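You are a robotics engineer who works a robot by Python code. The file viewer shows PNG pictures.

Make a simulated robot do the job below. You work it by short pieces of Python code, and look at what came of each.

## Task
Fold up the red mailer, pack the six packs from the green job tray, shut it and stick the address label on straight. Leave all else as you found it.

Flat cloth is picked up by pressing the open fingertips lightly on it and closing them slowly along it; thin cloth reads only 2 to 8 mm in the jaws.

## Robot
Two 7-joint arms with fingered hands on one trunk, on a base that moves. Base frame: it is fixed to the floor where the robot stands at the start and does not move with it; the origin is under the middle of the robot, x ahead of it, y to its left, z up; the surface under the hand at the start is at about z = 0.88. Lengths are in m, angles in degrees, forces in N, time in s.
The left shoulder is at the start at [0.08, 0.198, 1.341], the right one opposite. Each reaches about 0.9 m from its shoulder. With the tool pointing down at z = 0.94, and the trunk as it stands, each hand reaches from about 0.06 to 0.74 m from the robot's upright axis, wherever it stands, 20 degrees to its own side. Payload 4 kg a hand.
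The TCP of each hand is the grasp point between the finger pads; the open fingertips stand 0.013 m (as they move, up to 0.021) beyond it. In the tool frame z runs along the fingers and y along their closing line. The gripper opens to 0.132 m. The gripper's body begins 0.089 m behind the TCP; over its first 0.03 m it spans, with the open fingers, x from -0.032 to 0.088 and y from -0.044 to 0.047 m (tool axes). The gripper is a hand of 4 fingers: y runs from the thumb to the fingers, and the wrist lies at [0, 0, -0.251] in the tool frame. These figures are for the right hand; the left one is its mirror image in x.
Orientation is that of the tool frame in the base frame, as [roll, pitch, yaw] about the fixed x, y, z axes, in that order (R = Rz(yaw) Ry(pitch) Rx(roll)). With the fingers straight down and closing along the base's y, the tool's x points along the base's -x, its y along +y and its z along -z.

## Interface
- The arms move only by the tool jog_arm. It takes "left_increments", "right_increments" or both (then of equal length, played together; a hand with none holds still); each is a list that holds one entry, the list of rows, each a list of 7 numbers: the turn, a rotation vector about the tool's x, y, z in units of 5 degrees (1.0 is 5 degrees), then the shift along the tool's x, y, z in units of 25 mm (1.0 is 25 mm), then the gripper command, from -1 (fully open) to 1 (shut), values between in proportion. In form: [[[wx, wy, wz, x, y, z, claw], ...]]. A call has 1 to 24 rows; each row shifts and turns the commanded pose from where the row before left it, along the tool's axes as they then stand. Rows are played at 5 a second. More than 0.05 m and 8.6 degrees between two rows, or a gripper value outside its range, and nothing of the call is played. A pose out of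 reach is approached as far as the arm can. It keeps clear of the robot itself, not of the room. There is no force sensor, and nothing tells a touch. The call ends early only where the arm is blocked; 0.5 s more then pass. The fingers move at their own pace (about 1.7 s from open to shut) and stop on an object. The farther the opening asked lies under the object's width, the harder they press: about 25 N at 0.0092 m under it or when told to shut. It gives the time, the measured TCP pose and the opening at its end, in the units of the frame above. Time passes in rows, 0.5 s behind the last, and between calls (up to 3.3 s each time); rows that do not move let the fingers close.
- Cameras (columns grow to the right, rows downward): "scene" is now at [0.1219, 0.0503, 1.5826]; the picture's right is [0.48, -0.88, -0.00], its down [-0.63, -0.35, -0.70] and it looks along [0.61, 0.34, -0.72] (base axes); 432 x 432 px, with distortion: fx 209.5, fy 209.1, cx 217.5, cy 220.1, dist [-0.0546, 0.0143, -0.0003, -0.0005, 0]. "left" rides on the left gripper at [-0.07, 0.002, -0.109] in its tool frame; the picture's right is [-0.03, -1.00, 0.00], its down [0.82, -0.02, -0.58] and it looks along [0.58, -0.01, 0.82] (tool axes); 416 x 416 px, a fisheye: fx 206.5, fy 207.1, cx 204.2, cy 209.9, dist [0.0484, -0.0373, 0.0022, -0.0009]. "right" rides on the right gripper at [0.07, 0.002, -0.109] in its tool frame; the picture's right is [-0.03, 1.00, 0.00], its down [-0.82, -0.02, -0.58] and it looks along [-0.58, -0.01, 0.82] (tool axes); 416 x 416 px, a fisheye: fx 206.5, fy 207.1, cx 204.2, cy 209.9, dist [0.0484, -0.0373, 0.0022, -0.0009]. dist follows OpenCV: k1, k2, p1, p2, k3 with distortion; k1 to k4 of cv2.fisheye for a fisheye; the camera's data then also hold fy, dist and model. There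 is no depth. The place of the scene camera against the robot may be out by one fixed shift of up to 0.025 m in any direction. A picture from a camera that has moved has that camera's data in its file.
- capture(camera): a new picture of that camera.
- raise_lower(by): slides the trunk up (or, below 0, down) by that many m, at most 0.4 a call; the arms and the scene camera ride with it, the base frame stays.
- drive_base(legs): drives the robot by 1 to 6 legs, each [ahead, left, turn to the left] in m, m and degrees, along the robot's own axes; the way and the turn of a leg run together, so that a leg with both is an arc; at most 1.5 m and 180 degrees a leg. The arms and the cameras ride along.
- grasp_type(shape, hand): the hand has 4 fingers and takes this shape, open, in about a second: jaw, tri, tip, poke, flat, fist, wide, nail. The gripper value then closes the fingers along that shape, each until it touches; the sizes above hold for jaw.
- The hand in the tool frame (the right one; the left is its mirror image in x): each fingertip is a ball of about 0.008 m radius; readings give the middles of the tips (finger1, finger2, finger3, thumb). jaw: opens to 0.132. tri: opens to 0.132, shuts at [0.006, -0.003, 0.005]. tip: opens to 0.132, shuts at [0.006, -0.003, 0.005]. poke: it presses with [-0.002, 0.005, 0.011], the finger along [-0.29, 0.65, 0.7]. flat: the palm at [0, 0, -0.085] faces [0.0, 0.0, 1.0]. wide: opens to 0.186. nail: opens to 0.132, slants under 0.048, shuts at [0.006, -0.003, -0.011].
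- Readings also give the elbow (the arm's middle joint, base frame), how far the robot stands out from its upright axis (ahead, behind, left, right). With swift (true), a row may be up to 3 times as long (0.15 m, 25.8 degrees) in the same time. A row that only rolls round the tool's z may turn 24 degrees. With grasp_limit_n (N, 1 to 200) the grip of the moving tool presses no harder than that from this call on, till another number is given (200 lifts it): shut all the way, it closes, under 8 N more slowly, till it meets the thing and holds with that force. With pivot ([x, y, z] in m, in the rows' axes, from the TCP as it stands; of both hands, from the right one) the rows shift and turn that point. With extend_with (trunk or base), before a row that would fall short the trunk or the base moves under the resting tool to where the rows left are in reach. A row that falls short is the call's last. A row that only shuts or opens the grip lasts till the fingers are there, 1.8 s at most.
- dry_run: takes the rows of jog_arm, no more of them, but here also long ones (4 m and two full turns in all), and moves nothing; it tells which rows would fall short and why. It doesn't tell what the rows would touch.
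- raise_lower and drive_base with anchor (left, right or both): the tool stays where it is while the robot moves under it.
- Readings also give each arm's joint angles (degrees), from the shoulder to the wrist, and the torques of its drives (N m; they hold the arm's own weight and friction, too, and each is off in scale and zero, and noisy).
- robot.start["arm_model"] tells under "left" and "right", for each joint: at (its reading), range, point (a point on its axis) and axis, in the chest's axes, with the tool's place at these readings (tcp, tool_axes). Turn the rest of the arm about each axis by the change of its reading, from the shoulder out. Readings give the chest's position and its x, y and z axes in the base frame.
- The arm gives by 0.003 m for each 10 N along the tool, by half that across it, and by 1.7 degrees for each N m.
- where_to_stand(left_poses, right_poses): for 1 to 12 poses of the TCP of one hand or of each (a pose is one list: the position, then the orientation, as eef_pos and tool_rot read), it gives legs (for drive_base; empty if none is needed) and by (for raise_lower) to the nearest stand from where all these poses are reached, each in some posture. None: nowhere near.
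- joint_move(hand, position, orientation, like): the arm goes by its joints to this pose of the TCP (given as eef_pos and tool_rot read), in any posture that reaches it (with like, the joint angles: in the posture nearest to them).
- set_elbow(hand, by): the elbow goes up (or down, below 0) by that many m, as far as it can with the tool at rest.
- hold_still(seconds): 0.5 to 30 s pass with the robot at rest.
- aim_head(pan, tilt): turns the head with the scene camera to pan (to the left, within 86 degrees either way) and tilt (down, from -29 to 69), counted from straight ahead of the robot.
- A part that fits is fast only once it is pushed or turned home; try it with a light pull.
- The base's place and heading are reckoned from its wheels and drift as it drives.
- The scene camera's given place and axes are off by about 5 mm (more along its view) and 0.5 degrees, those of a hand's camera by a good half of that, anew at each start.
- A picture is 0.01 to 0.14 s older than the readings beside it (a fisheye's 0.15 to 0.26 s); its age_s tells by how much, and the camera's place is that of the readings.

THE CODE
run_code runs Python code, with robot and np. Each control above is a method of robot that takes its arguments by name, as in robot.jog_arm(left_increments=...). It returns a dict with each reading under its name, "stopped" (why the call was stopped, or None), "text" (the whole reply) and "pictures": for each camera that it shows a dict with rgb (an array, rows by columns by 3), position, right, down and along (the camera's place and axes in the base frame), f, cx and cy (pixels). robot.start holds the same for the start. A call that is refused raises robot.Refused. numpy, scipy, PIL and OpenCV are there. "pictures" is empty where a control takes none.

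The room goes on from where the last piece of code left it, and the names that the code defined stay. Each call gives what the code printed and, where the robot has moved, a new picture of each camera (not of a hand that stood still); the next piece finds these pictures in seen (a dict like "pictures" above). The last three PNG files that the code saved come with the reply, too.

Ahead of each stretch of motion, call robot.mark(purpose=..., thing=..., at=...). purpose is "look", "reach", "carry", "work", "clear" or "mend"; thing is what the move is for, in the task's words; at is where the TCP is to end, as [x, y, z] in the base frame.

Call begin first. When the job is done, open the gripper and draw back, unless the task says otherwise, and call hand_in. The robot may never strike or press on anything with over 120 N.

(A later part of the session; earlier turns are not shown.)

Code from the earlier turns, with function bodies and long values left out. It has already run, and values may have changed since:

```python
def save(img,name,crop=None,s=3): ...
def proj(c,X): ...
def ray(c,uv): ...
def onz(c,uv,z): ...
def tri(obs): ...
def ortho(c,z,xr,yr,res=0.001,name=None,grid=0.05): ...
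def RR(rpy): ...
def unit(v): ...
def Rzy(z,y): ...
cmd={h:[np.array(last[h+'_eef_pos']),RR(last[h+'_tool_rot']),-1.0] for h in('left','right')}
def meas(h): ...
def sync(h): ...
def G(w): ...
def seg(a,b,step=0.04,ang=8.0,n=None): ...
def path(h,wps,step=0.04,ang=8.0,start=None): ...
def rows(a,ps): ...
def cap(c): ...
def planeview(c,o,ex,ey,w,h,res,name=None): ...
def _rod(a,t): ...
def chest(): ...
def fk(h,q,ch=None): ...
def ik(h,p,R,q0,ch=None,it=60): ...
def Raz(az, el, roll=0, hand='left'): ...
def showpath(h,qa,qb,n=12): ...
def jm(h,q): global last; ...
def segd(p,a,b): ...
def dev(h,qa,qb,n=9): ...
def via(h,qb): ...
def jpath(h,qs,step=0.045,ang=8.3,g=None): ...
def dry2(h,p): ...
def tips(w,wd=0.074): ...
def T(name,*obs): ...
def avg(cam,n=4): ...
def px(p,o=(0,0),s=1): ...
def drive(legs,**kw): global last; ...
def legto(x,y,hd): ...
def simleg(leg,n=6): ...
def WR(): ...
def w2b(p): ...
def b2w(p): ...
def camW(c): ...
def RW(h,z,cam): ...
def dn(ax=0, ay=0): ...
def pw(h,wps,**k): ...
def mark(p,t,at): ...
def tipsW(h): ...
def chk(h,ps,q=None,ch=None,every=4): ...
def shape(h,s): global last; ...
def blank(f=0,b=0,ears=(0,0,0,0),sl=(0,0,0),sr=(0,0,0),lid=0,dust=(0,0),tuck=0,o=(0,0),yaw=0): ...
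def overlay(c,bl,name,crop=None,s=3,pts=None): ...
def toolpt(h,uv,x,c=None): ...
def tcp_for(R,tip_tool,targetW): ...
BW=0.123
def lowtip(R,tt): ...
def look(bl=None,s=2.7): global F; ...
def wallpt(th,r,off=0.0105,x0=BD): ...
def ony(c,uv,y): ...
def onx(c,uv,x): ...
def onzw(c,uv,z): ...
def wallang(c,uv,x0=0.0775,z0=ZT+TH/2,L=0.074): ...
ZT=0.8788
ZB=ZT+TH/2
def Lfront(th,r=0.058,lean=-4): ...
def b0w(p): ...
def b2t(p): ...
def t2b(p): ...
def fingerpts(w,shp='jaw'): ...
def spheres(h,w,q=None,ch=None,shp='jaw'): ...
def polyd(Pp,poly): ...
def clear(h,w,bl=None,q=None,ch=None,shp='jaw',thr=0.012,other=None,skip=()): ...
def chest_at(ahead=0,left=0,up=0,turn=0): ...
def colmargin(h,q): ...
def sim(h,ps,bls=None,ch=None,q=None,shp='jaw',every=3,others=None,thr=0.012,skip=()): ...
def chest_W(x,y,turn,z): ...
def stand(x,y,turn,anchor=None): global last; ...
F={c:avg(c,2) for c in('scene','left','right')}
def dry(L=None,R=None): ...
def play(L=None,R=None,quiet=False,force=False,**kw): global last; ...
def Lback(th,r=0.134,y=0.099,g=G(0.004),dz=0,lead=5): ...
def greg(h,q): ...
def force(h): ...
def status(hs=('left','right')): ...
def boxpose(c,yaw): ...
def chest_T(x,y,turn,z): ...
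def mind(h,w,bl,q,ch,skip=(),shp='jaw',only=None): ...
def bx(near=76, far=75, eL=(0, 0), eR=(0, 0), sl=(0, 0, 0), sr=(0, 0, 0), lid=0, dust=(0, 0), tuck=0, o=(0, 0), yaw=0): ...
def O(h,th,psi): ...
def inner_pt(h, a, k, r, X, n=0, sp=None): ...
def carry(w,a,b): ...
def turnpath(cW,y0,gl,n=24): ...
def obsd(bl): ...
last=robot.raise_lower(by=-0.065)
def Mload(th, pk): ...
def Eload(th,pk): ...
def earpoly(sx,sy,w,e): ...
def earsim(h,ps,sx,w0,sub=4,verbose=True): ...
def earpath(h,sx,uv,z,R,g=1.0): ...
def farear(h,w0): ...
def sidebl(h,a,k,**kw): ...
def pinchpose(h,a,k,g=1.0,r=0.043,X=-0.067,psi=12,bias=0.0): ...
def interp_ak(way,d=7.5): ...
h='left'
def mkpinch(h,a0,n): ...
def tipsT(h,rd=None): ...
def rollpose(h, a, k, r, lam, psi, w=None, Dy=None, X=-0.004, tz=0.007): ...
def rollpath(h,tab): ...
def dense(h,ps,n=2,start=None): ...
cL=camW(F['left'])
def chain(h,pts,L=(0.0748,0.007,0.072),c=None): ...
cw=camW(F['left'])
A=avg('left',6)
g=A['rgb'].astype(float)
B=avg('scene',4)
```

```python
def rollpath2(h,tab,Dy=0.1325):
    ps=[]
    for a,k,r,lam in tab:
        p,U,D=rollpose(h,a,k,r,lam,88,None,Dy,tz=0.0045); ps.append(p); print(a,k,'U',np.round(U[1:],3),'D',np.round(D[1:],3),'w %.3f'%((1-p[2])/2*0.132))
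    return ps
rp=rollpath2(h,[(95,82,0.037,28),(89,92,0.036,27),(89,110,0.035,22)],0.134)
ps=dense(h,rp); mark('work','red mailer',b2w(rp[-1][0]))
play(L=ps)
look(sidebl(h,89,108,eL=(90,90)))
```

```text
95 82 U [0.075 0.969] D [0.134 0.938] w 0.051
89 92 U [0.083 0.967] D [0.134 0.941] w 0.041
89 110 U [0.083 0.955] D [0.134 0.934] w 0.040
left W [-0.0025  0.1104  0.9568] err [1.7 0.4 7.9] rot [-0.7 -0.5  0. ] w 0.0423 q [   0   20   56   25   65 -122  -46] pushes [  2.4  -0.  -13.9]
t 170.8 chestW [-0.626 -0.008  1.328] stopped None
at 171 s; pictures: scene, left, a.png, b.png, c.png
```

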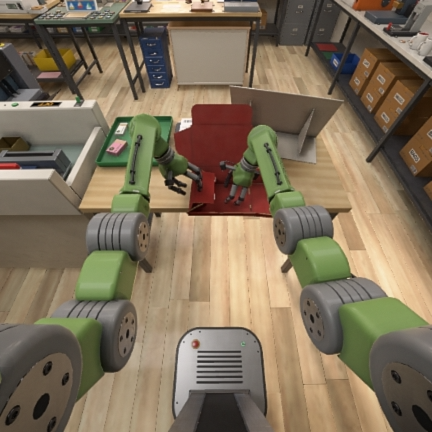

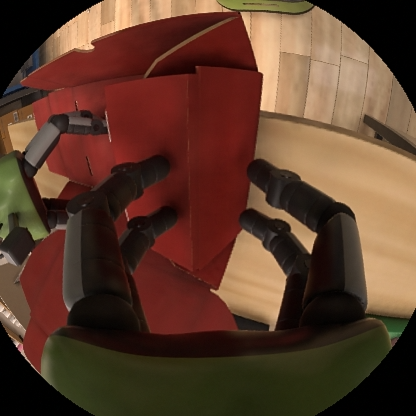

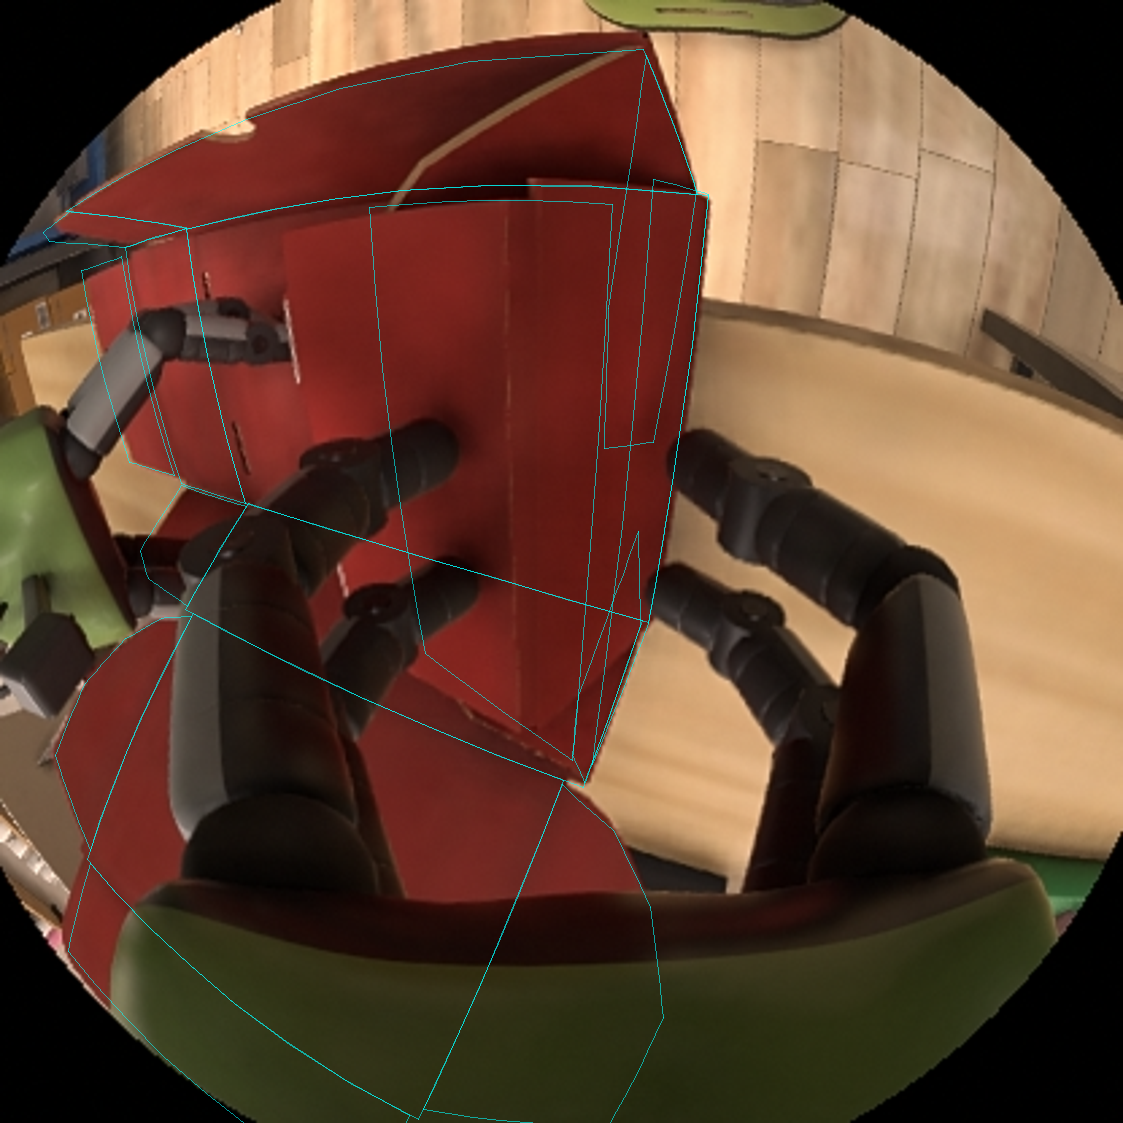

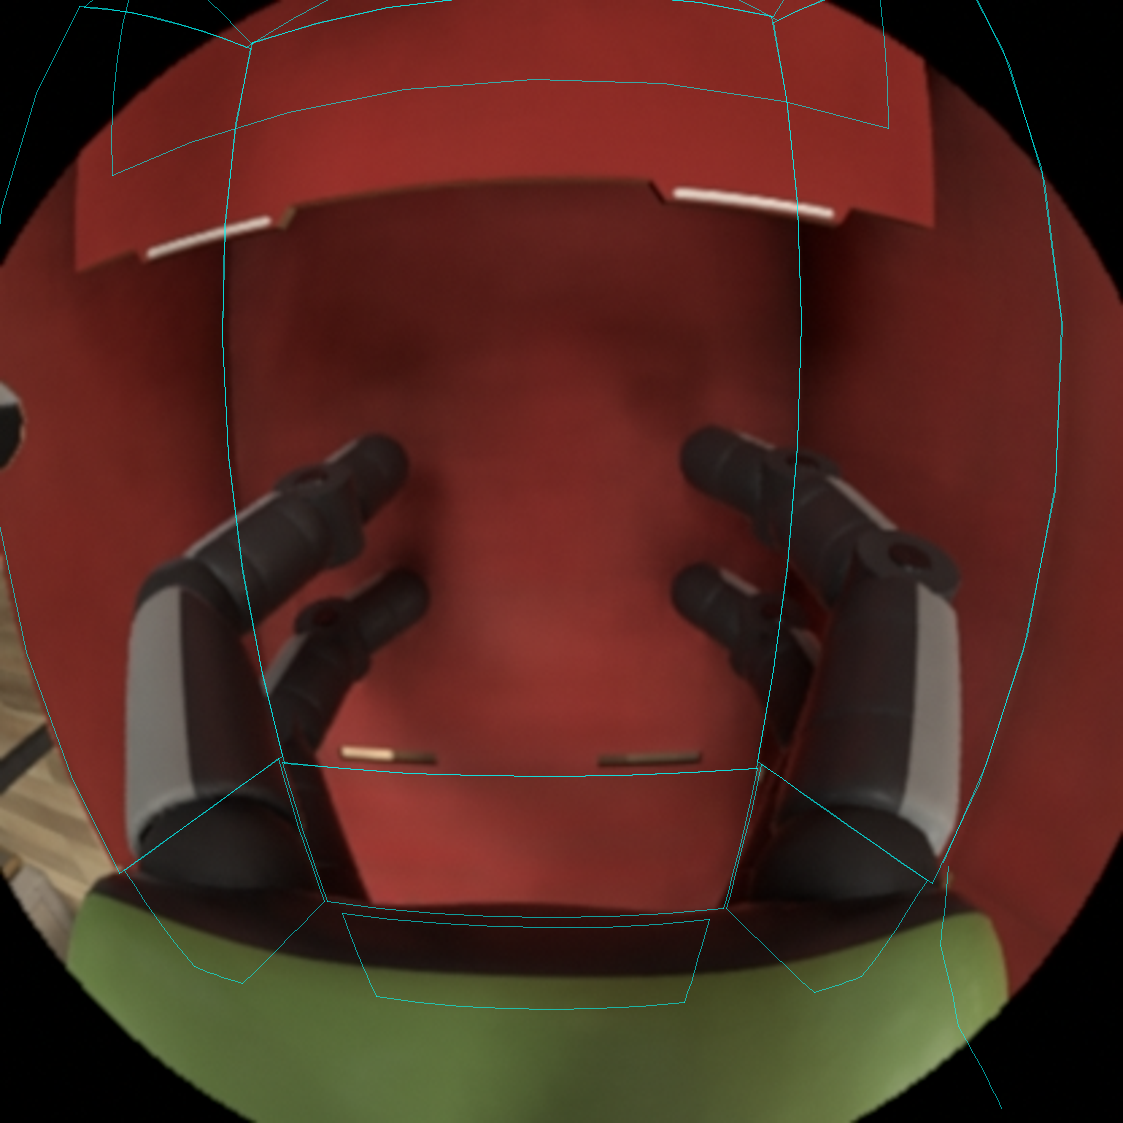

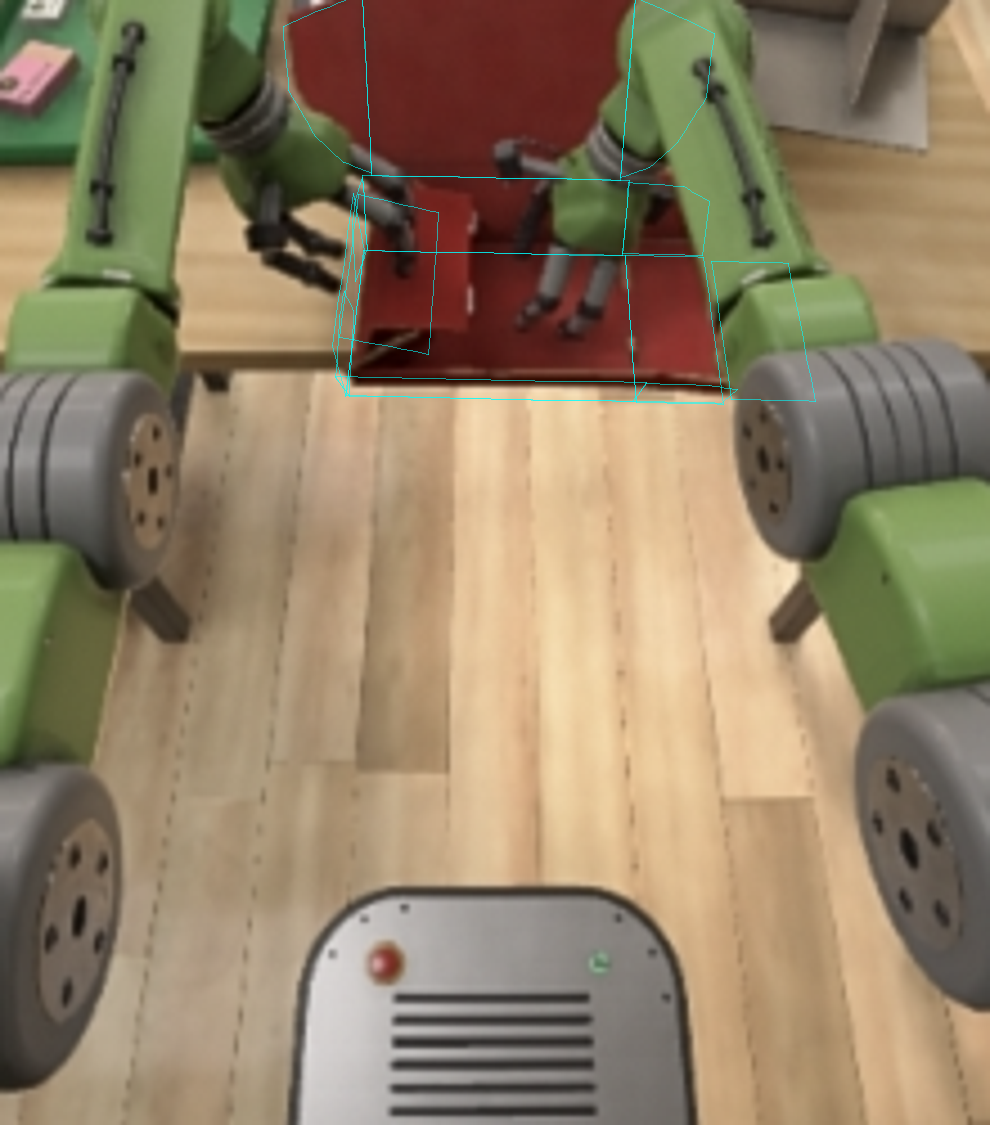

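```python
tabB=[(97,70,0.034,29,88,0.046,None),(88,56,0.042,33,86,0.056,None),(74,45,0.055,37,83,0.064,None),(58,37,0.066,40,80,0.064,None)]
rp=rollpath(h,tabB)
ps=dense(h,rp); mark('mend','red mailer',b2w(rp[-1][0]))
play(L=ps); status(['right'])
look(sidebl(h,58,37,eL=(90,90)))
```

```text
97 70 U [0.078 0.975] D [0.132 0.945] w 0.046
88 56 U [0.094 0.992] D [0.154 0.953] w 0.056
74 45 U [0.124 1.01 ] D [0.188 0.962] w 0.064
58 37 U [0.167 1.016] D [0.229 0.964] w 0.064
left W [-0.0045  0.2001  0.9924] err [ 0.2 -0.7 -1. ] rot [ 0.2  0.1 -0. ] w 0.0633 q [  17   17   59   24   85 -124  -54] pushes [0.3 0.4 0.3]
t 173.1 chestW [-0.626 -0.008  1.328] stopped None
right W [ 0.0135 -0.0393  0.9044] err [ 6.2 -0.3 15.4] rot [-0.8  0.3 -0. ] w 0.0601 q [  -7   30   38   26   55 -112   45] pushes [  6.4   2.2 -28.9]
t 173.1 chestW [-0.626 -0.008  1.328] stopped None
at 173 s; pictures: scene, left, a.png, b.png, c.png
```

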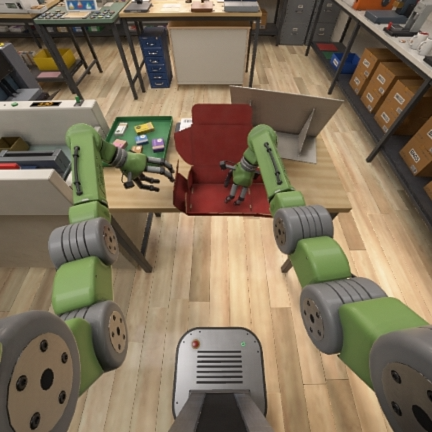

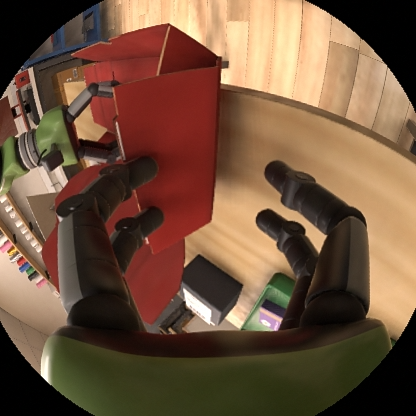

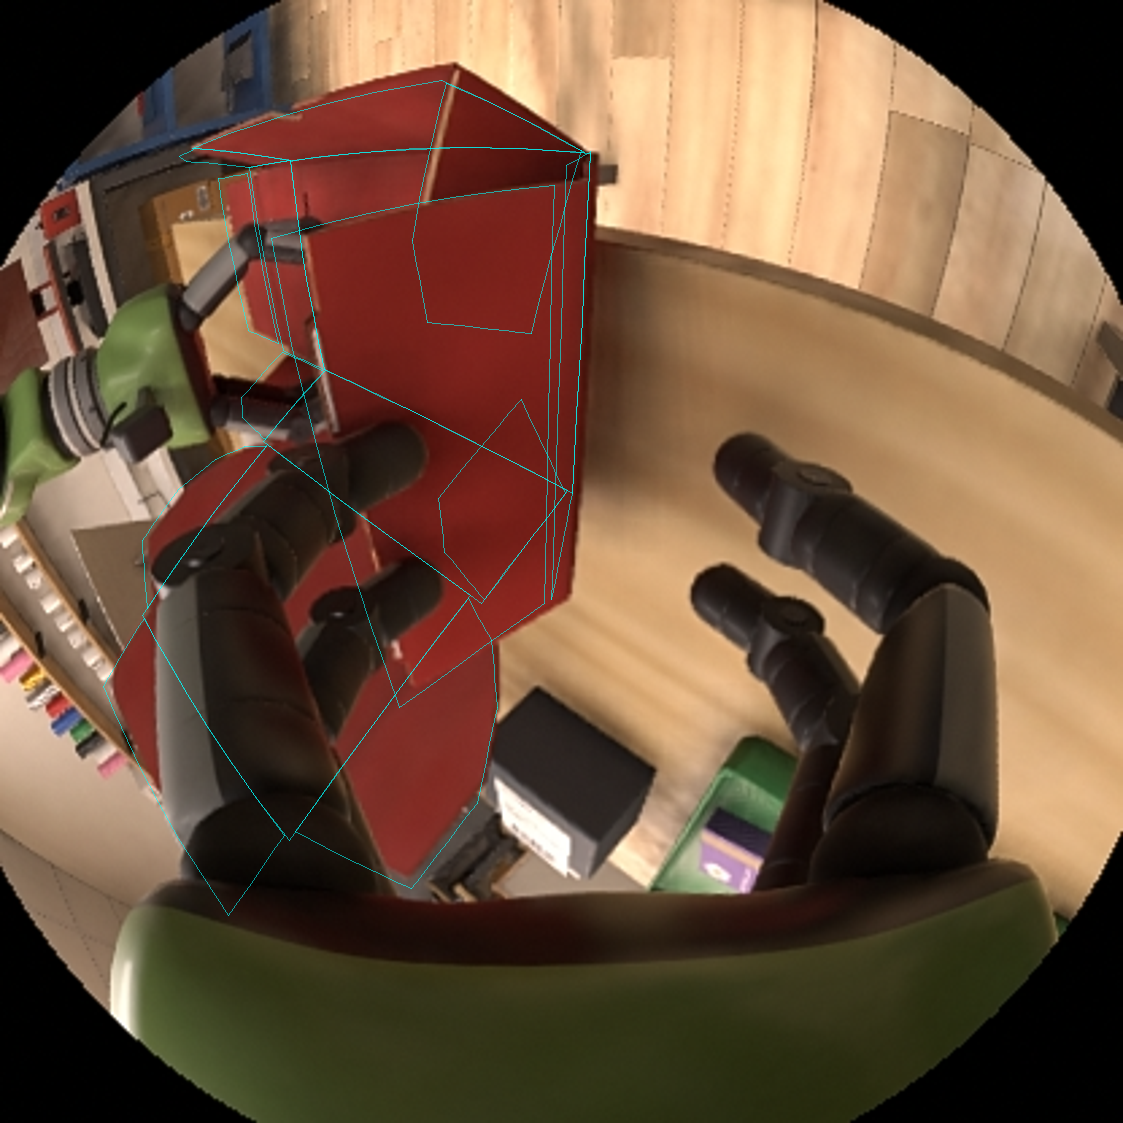

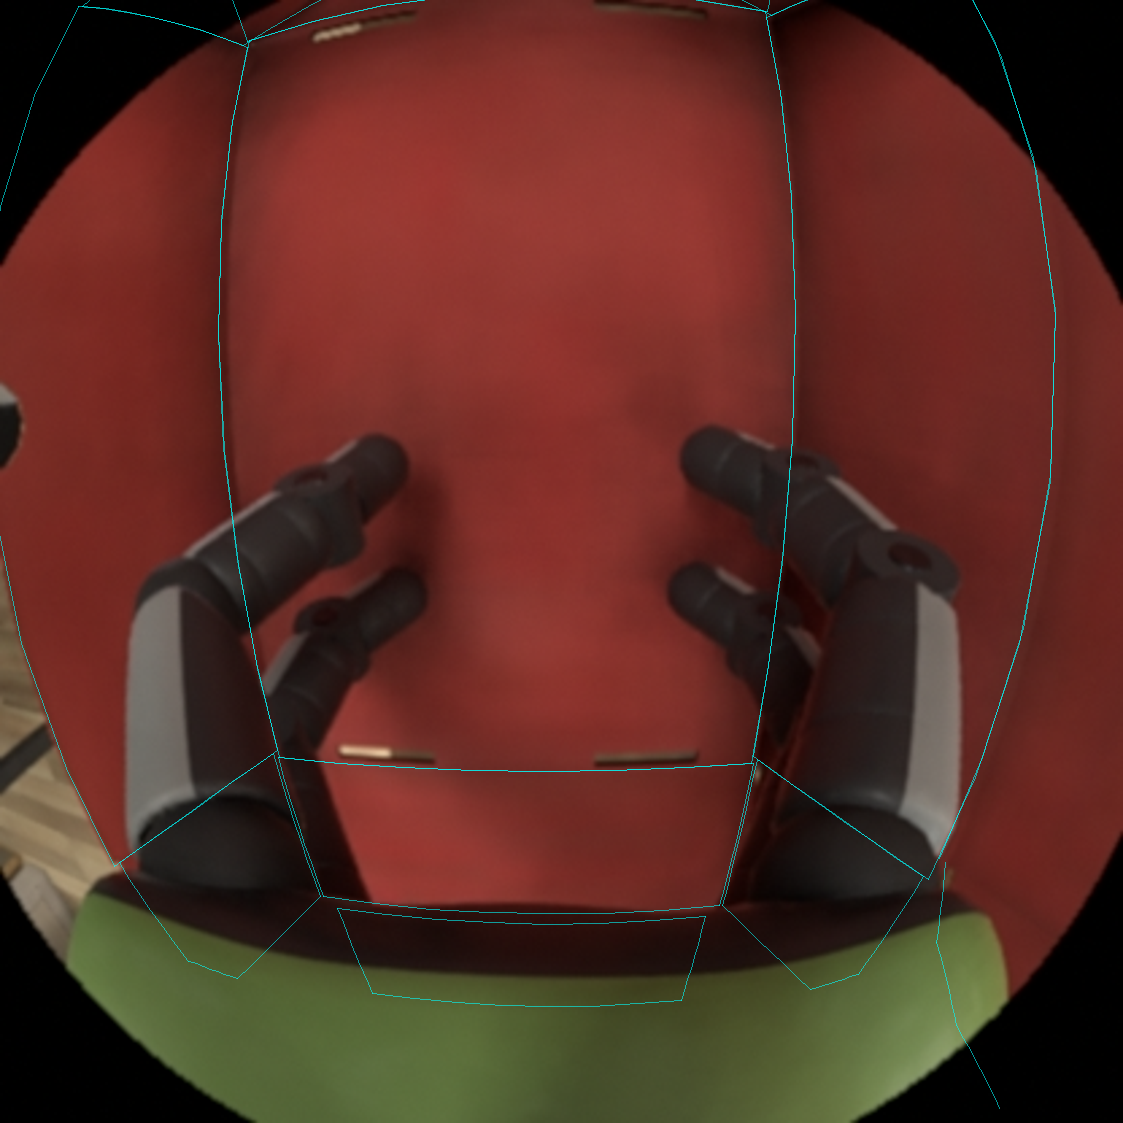

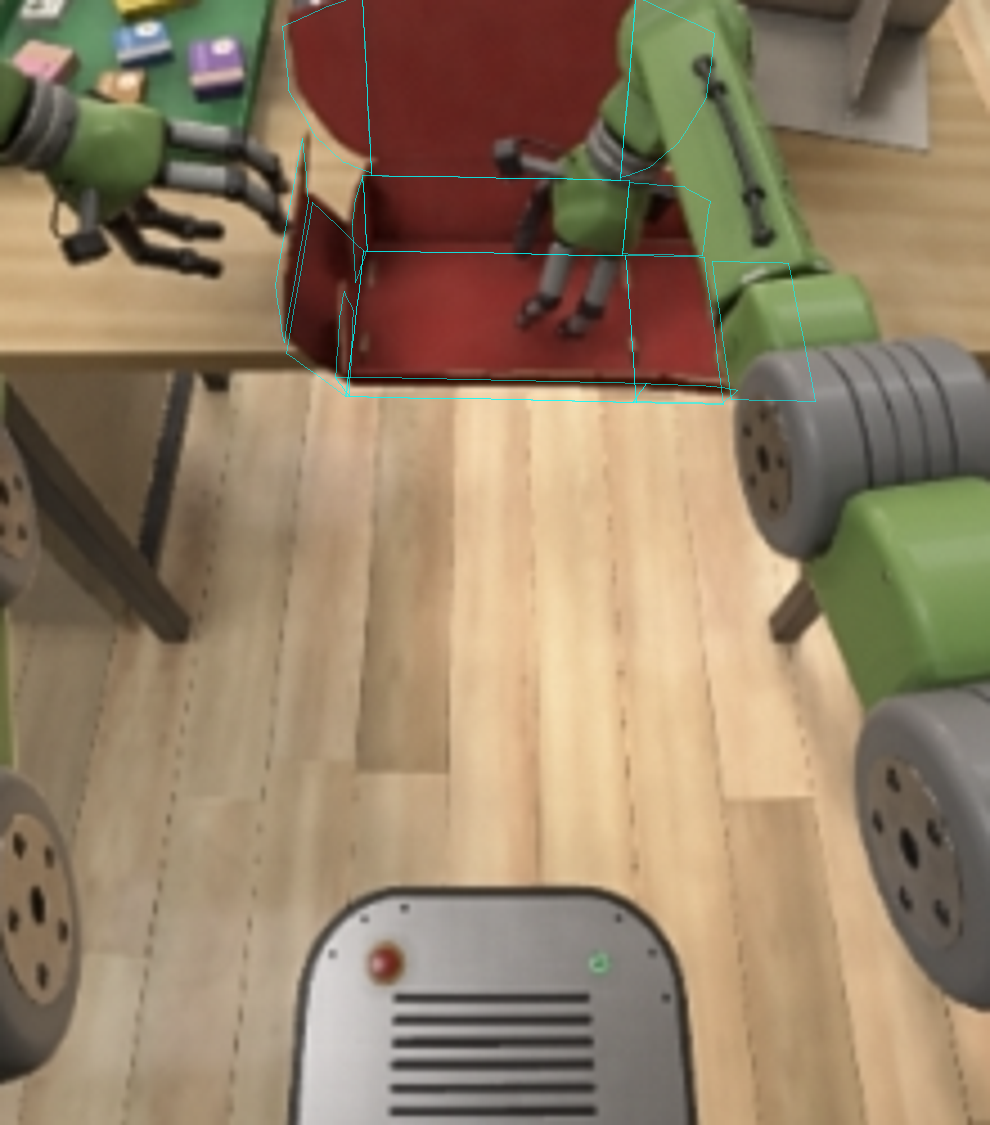

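```python
tabC=[(60,46,0.065,40,81,0.064,None),(69,50,0.063,40,82,0.064,None),(76,57,0.061,39,84,0.064,None),(81,67,0.058,36,85,0.064,None),(84,80,0.055,31,86,0.06,None),(86,93,0.052,27,87,0.056,None)]
rp=rollpath(h,tabC)
ps=dense(h,rp); mark('work','red mailer',b2w(rp[-1][0]))
play(L=ps)
look(sidebl(h,86,93,eL=(90,90),near=66))
```

```text
60 46 U [0.152 1.016] D [0.213 0.964] w 0.064
69 50 U [0.127 1.015] D [0.188 0.964] w 0.064
76 57 U [0.104 1.009] D [0.167 0.959] w 0.064
81 67 U [0.087 0.998] D [0.152 0.951] w 0.064
84 80 U [0.077 0.983] D [0.142 0.944] w 0.060
86 93 U [0.072 0.969] D [0.136 0.936] w 0.056
left W [-0.0033  0.1087  0.9637] err [1.  3.  7.3] rot [-0.7 -0.4 -0.3] w 0.0563 q [   2   20   57   24   69 -121  -47] pushes [  2.2  -3.8 -12.1]
t 175.9 chestW [-0.625 -0.008  1.329] stopped None
at 176 s; pictures: scene, left, a.png, b.png, c.png
```

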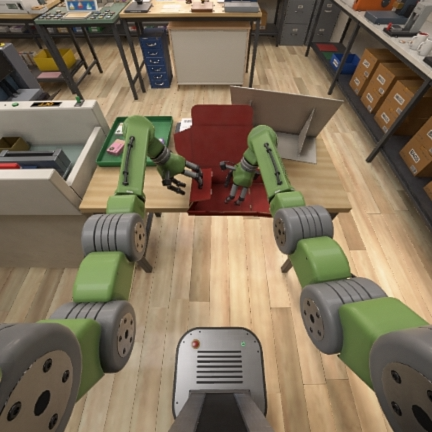

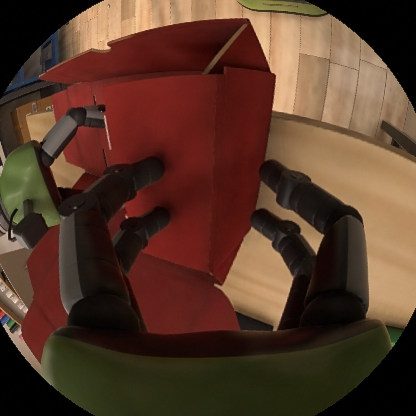

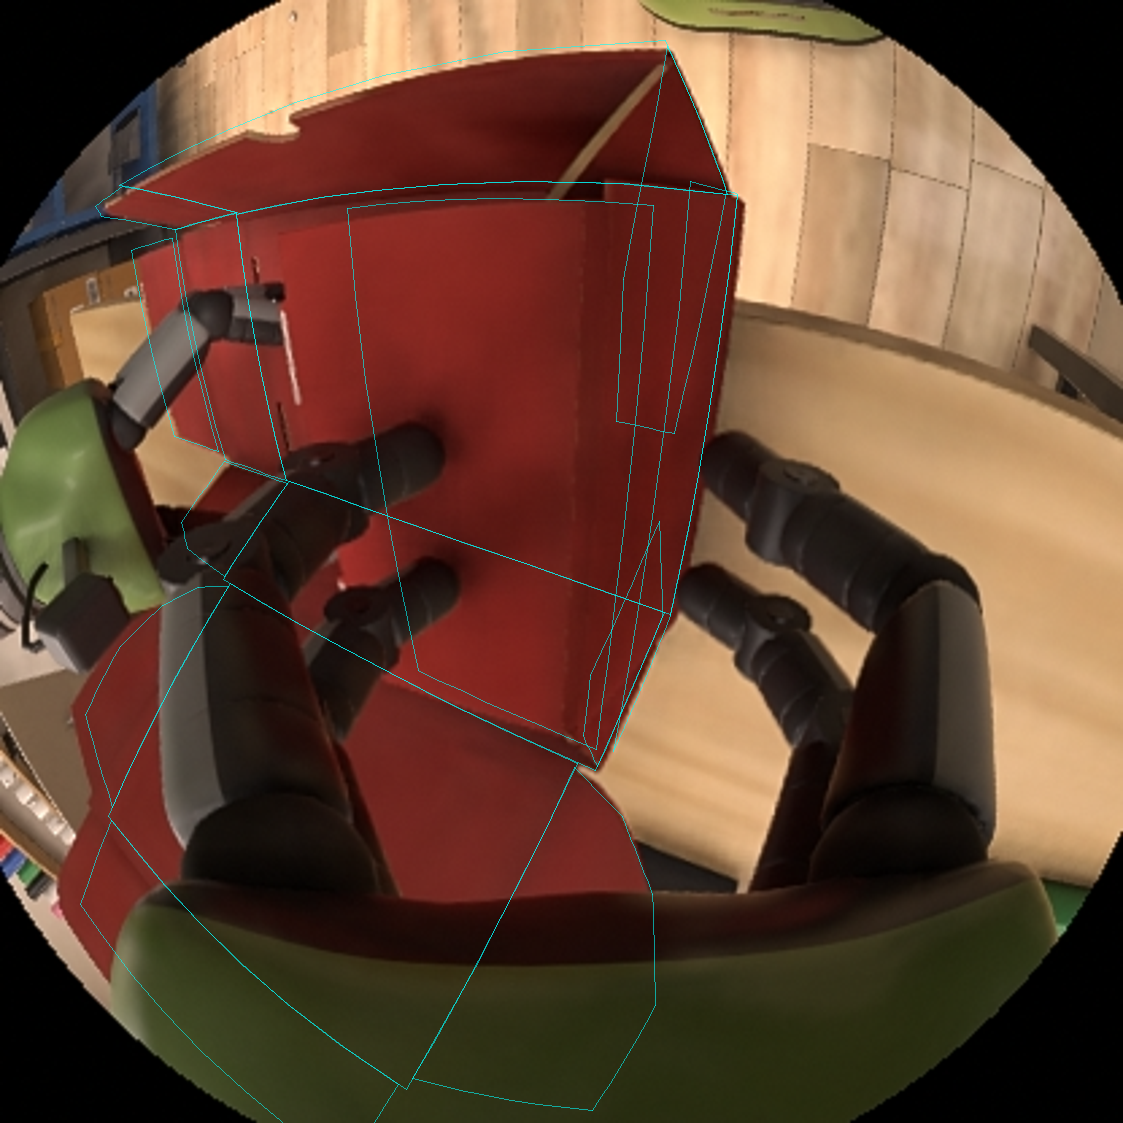

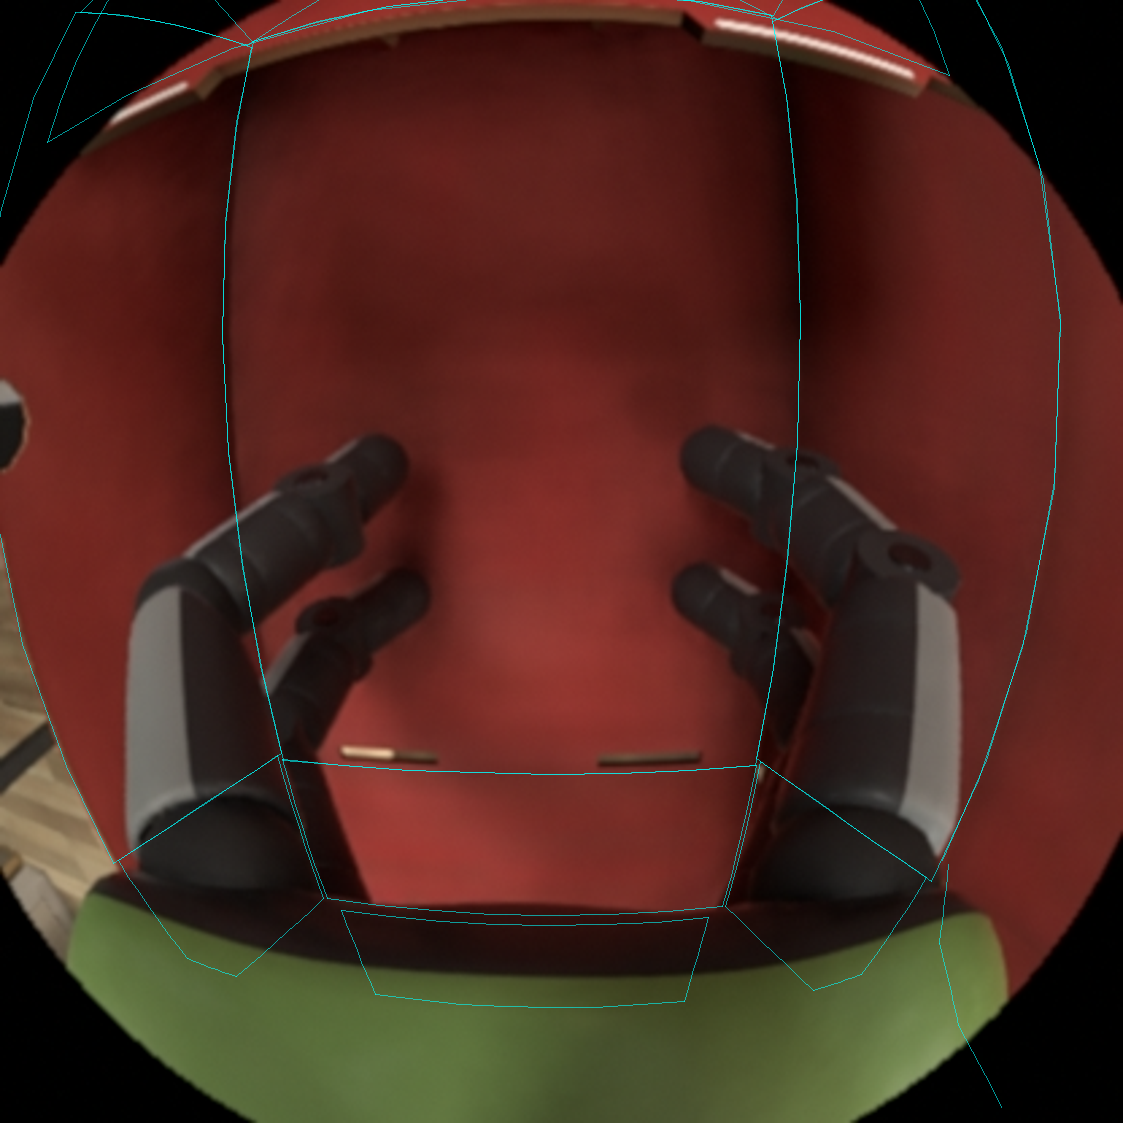

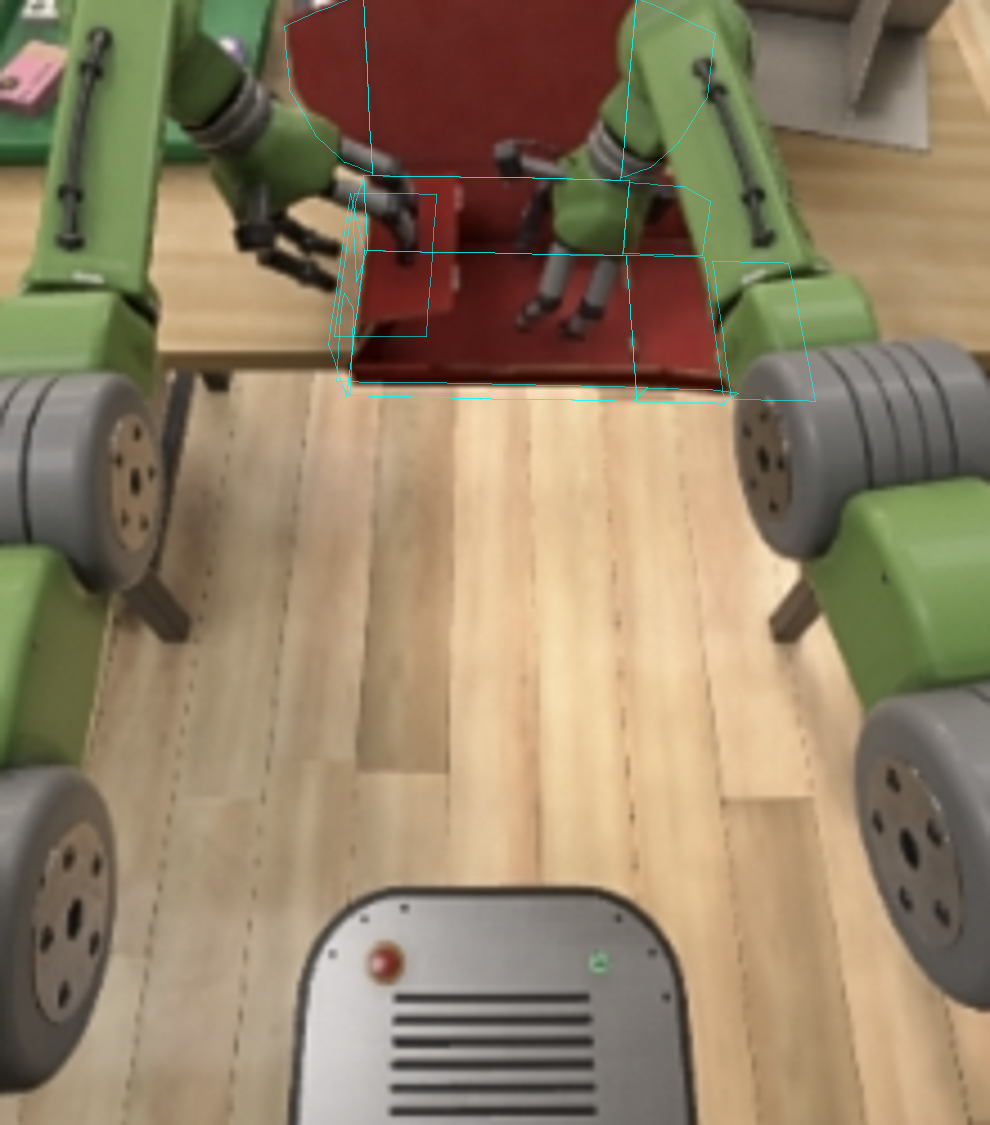

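```python
print(np.round(tipsW(h),4))
rp=rollpath2(h,[(97,74,0.043,27),(94,78,0.055,26),(91,91,0.057,23),(90,106,0.057,19)],0.134)
ps=dense(h,rp); mark('work','red mailer',b2w(rp[-1][0]))
play(L=ps); print(np.round(tipsW(h),4))
look(sidebl(h,90,106,eL=(90,90),near=72))
```

```text
[[-0.0208  0.0743  0.9768]
 [ 0.0151  0.0759  0.9764]
 [ 0.0153  0.1387  0.9444]
 [-0.0209  0.1381  0.9421]]
97 74 U [0.068 0.974] D [0.134 0.94 ] w 0.058
94 78 U [0.06  0.975] D [0.134 0.939] w 0.066
91 91 U [0.059 0.966] D [0.134 0.934] w 0.065
90 106 U [0.06  0.951] D [0.134 0.926] w 0.062
left W [-0.0021  0.1023  0.9625] err [ 2.1  3.8 19.9] rot [-2.8 -1.1 -0.3] w 0.0656 q [  -1   21   56   24   63 -121  -45] pushes [  2.5  -4.1 -33. ]
t 178.0 chestW [-0.629 -0.007  1.33 ] stopped None
[[-0.0208  0.0549  0.9762]
 [ 0.0153  0.061   0.9764]
 [ 0.0167  0.1367  0.9441]
 [-0.0188  0.1366  0.9419]]
at 178 s; pictures: scene, left, a.png, b.png, c.png
```

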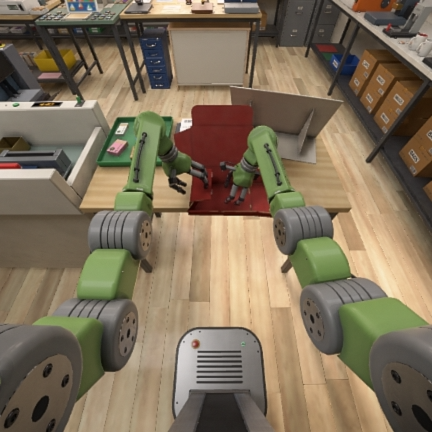

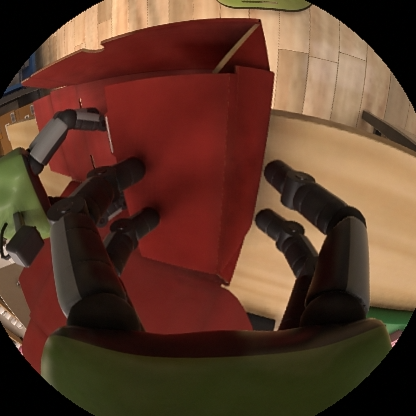

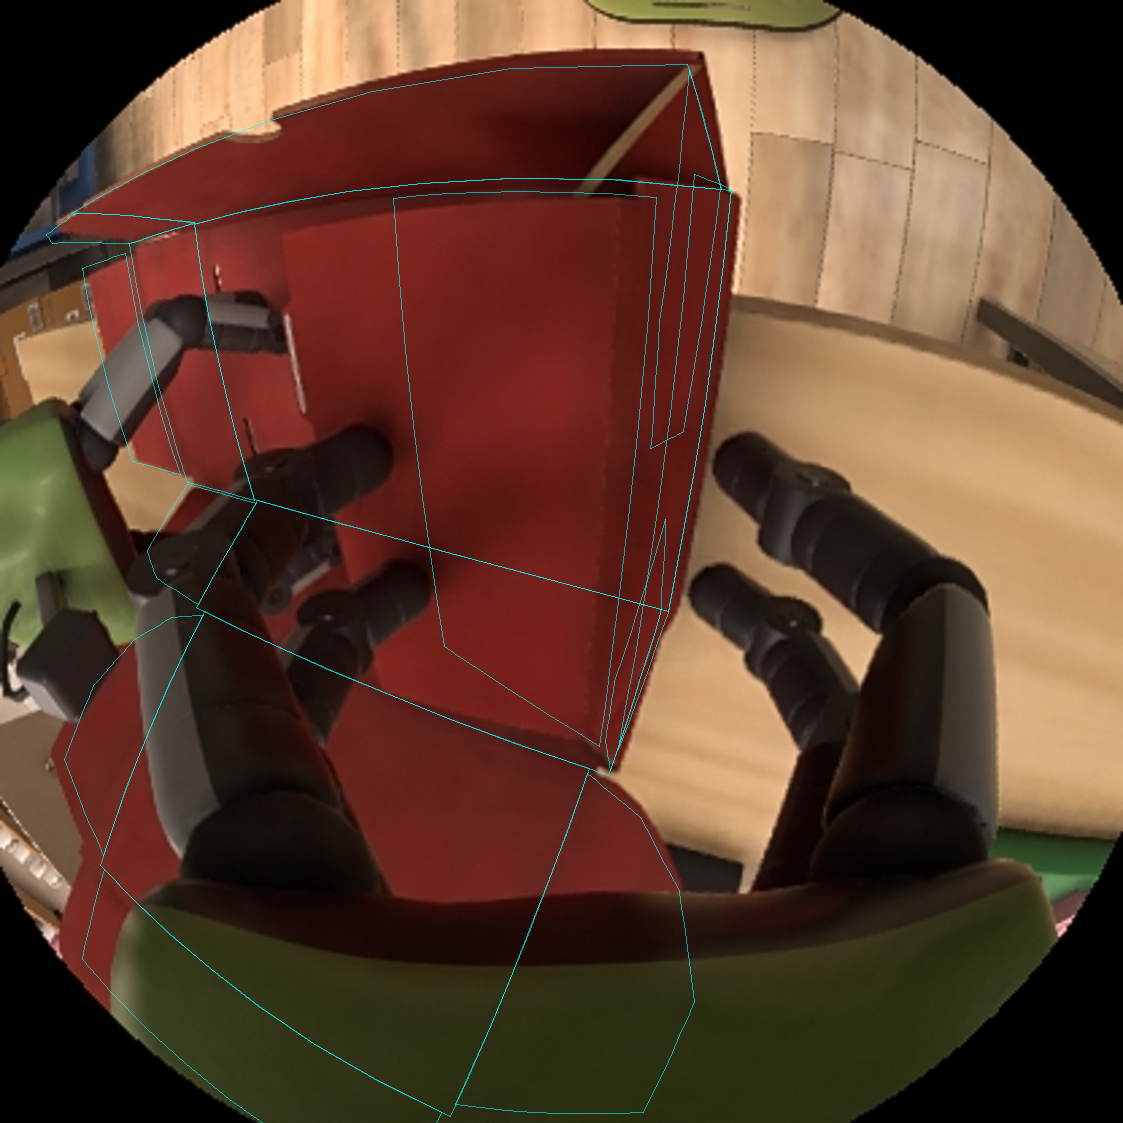

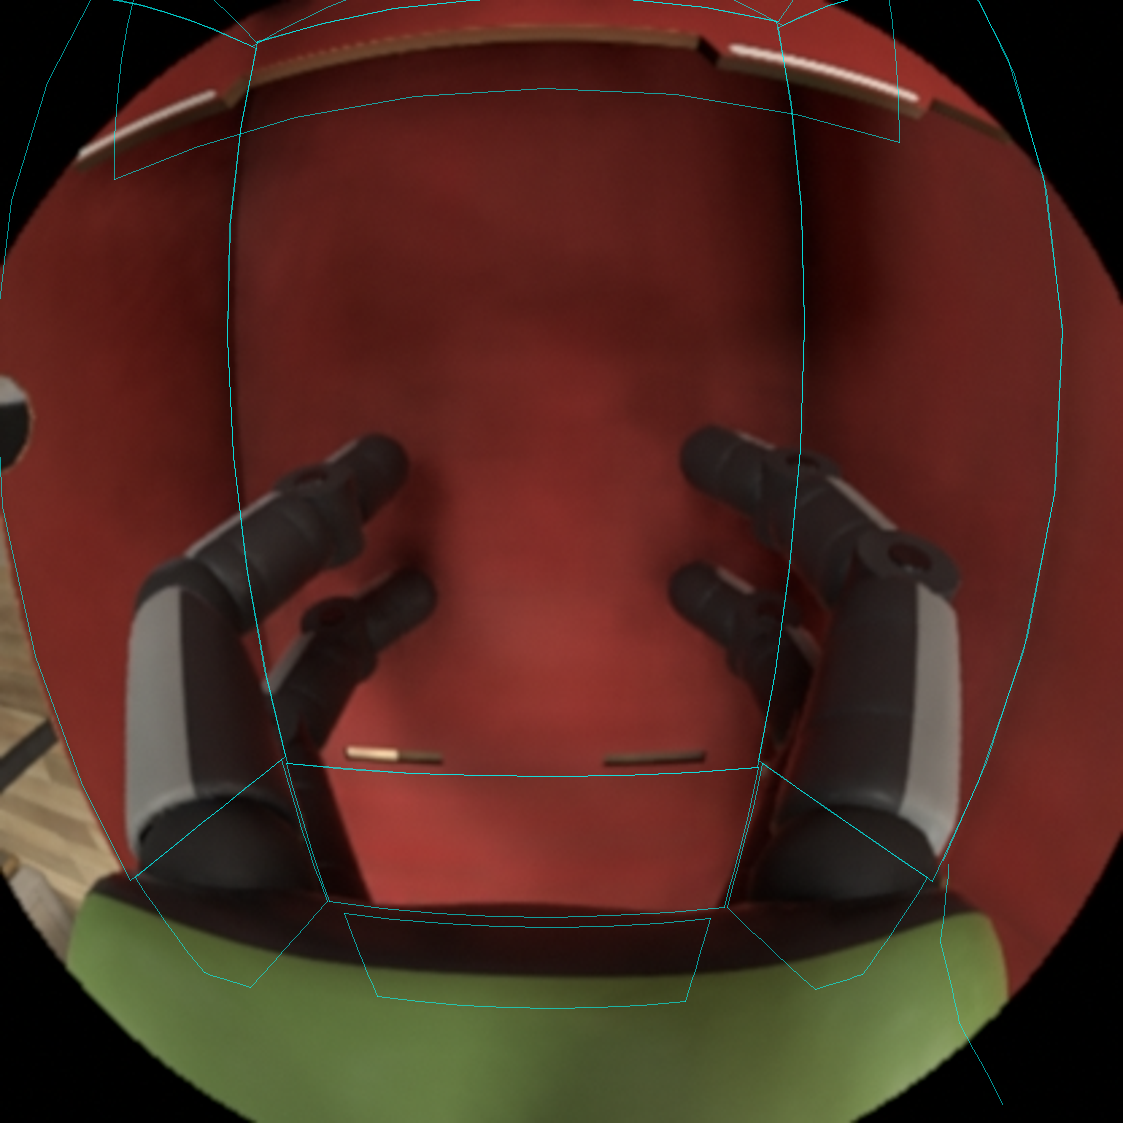

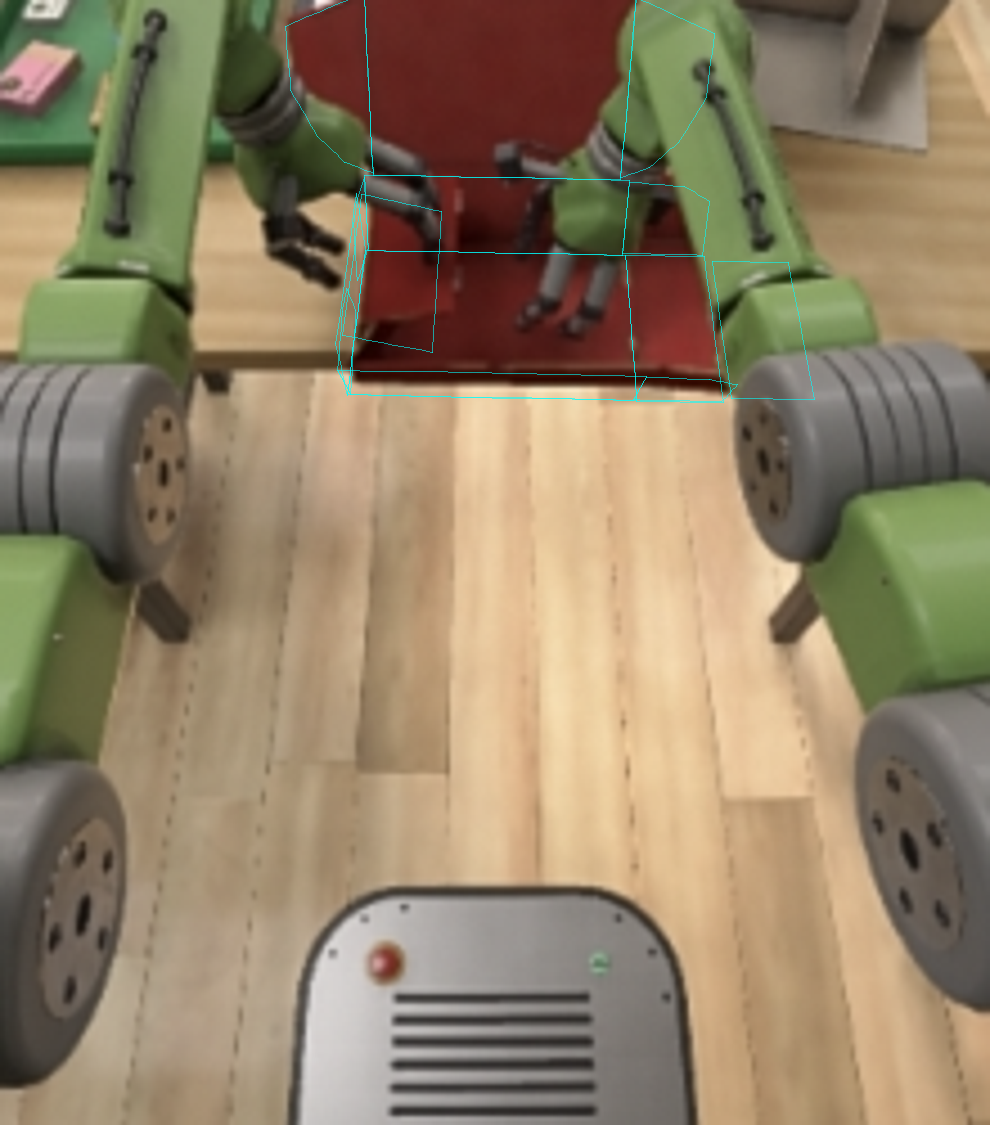

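```python
pl=b2w(cmd['left'][0]); pr=b2w(cmd['right'][0]); Rv=RW('right',dn(0,0),(0,1,0))
psL=pw('left',[(pl+[0,0.002,0.014],None,None,{'n':2})])
psR=pw('right',[([pr[0],pr[1],0.905],None,None,{'n':2}),([0.0,-0.05,0.95],None,G(0.075),{'n':2}),([-0.03,-0.058,0.982],RW('right',dn(0,8),(0,1,0)),G(0.10),{'n':2}),([-0.076,-0.062,0.975],Rv,None,{'n':2}),([-0.078,-0.062,0.93],None,None,{'n':2}),([-0.076,-0.062,0.90],None,None,{'n':2}),([-0.076,-0.062,0.889],None,None,{'n':2})])
oL=spheres('left',list(meas('left'))+[cmd['left'][2]],np.array(last['left_joint angles']))[0]
sim('right',psR,sidebl('left',98,72,eL=(120,120),near=68),others=[oL],thr=0.012,skip=('base','table'))
mark('mend','red mailer',[-0.076,-0.062,0.895])
play(L=psL,R=psR)
look(sidebl(h,98,72,eL=(120,120),near=68))
```

```text
r 0 [ 0.007 -0.039  0.897] [  -7   30   36   26   55 -110   43]   
r 3 [ 0.   -0.05  0.95] [  -6   26   47   27   61 -120   50]   
r 6 [-0.053 -0.06   0.978] [ -13   13   66   29   55 -136   67]   
r 9 [-0.078 -0.062  0.93 ] [ -16    5   64   34   48 -132   65]   
r 11 [-0.076 -0.062  0.9  ] [ -16    6   59   36   45 -127   62]   prox-front 7
r 12 [-0.076 -0.062  0.895] [ -16    6   58   36   44 -126   61]   prox-front 3
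r 13 [-0.076 -0.062  0.889] [ -16    6   57   36   44 -125   61]   prox-front 0
left W [-0.0011  0.0965  0.9677] err [ 3.  -4.  11.1] rot [-1.7 -0.2 -0. ] w 0.0622 q [  -2   21   58   23   63 -122  -43] pushes [ -0.    7.4 -19.3]
right W [-0.0722 -0.0642  0.8946] err [ 3.8 -2.2  5.6] rot [ 0.1 -1.5 -0.2] w 0.0989 q [ -16    4   61   37   43 -124   60] pushes [  1.    1.7 -11.9]
t 181.3 chestW [-0.626 -0.01   1.328] stopped None
at 181 s; pictures: scene, right, left, a.png, b.png, c.png
```

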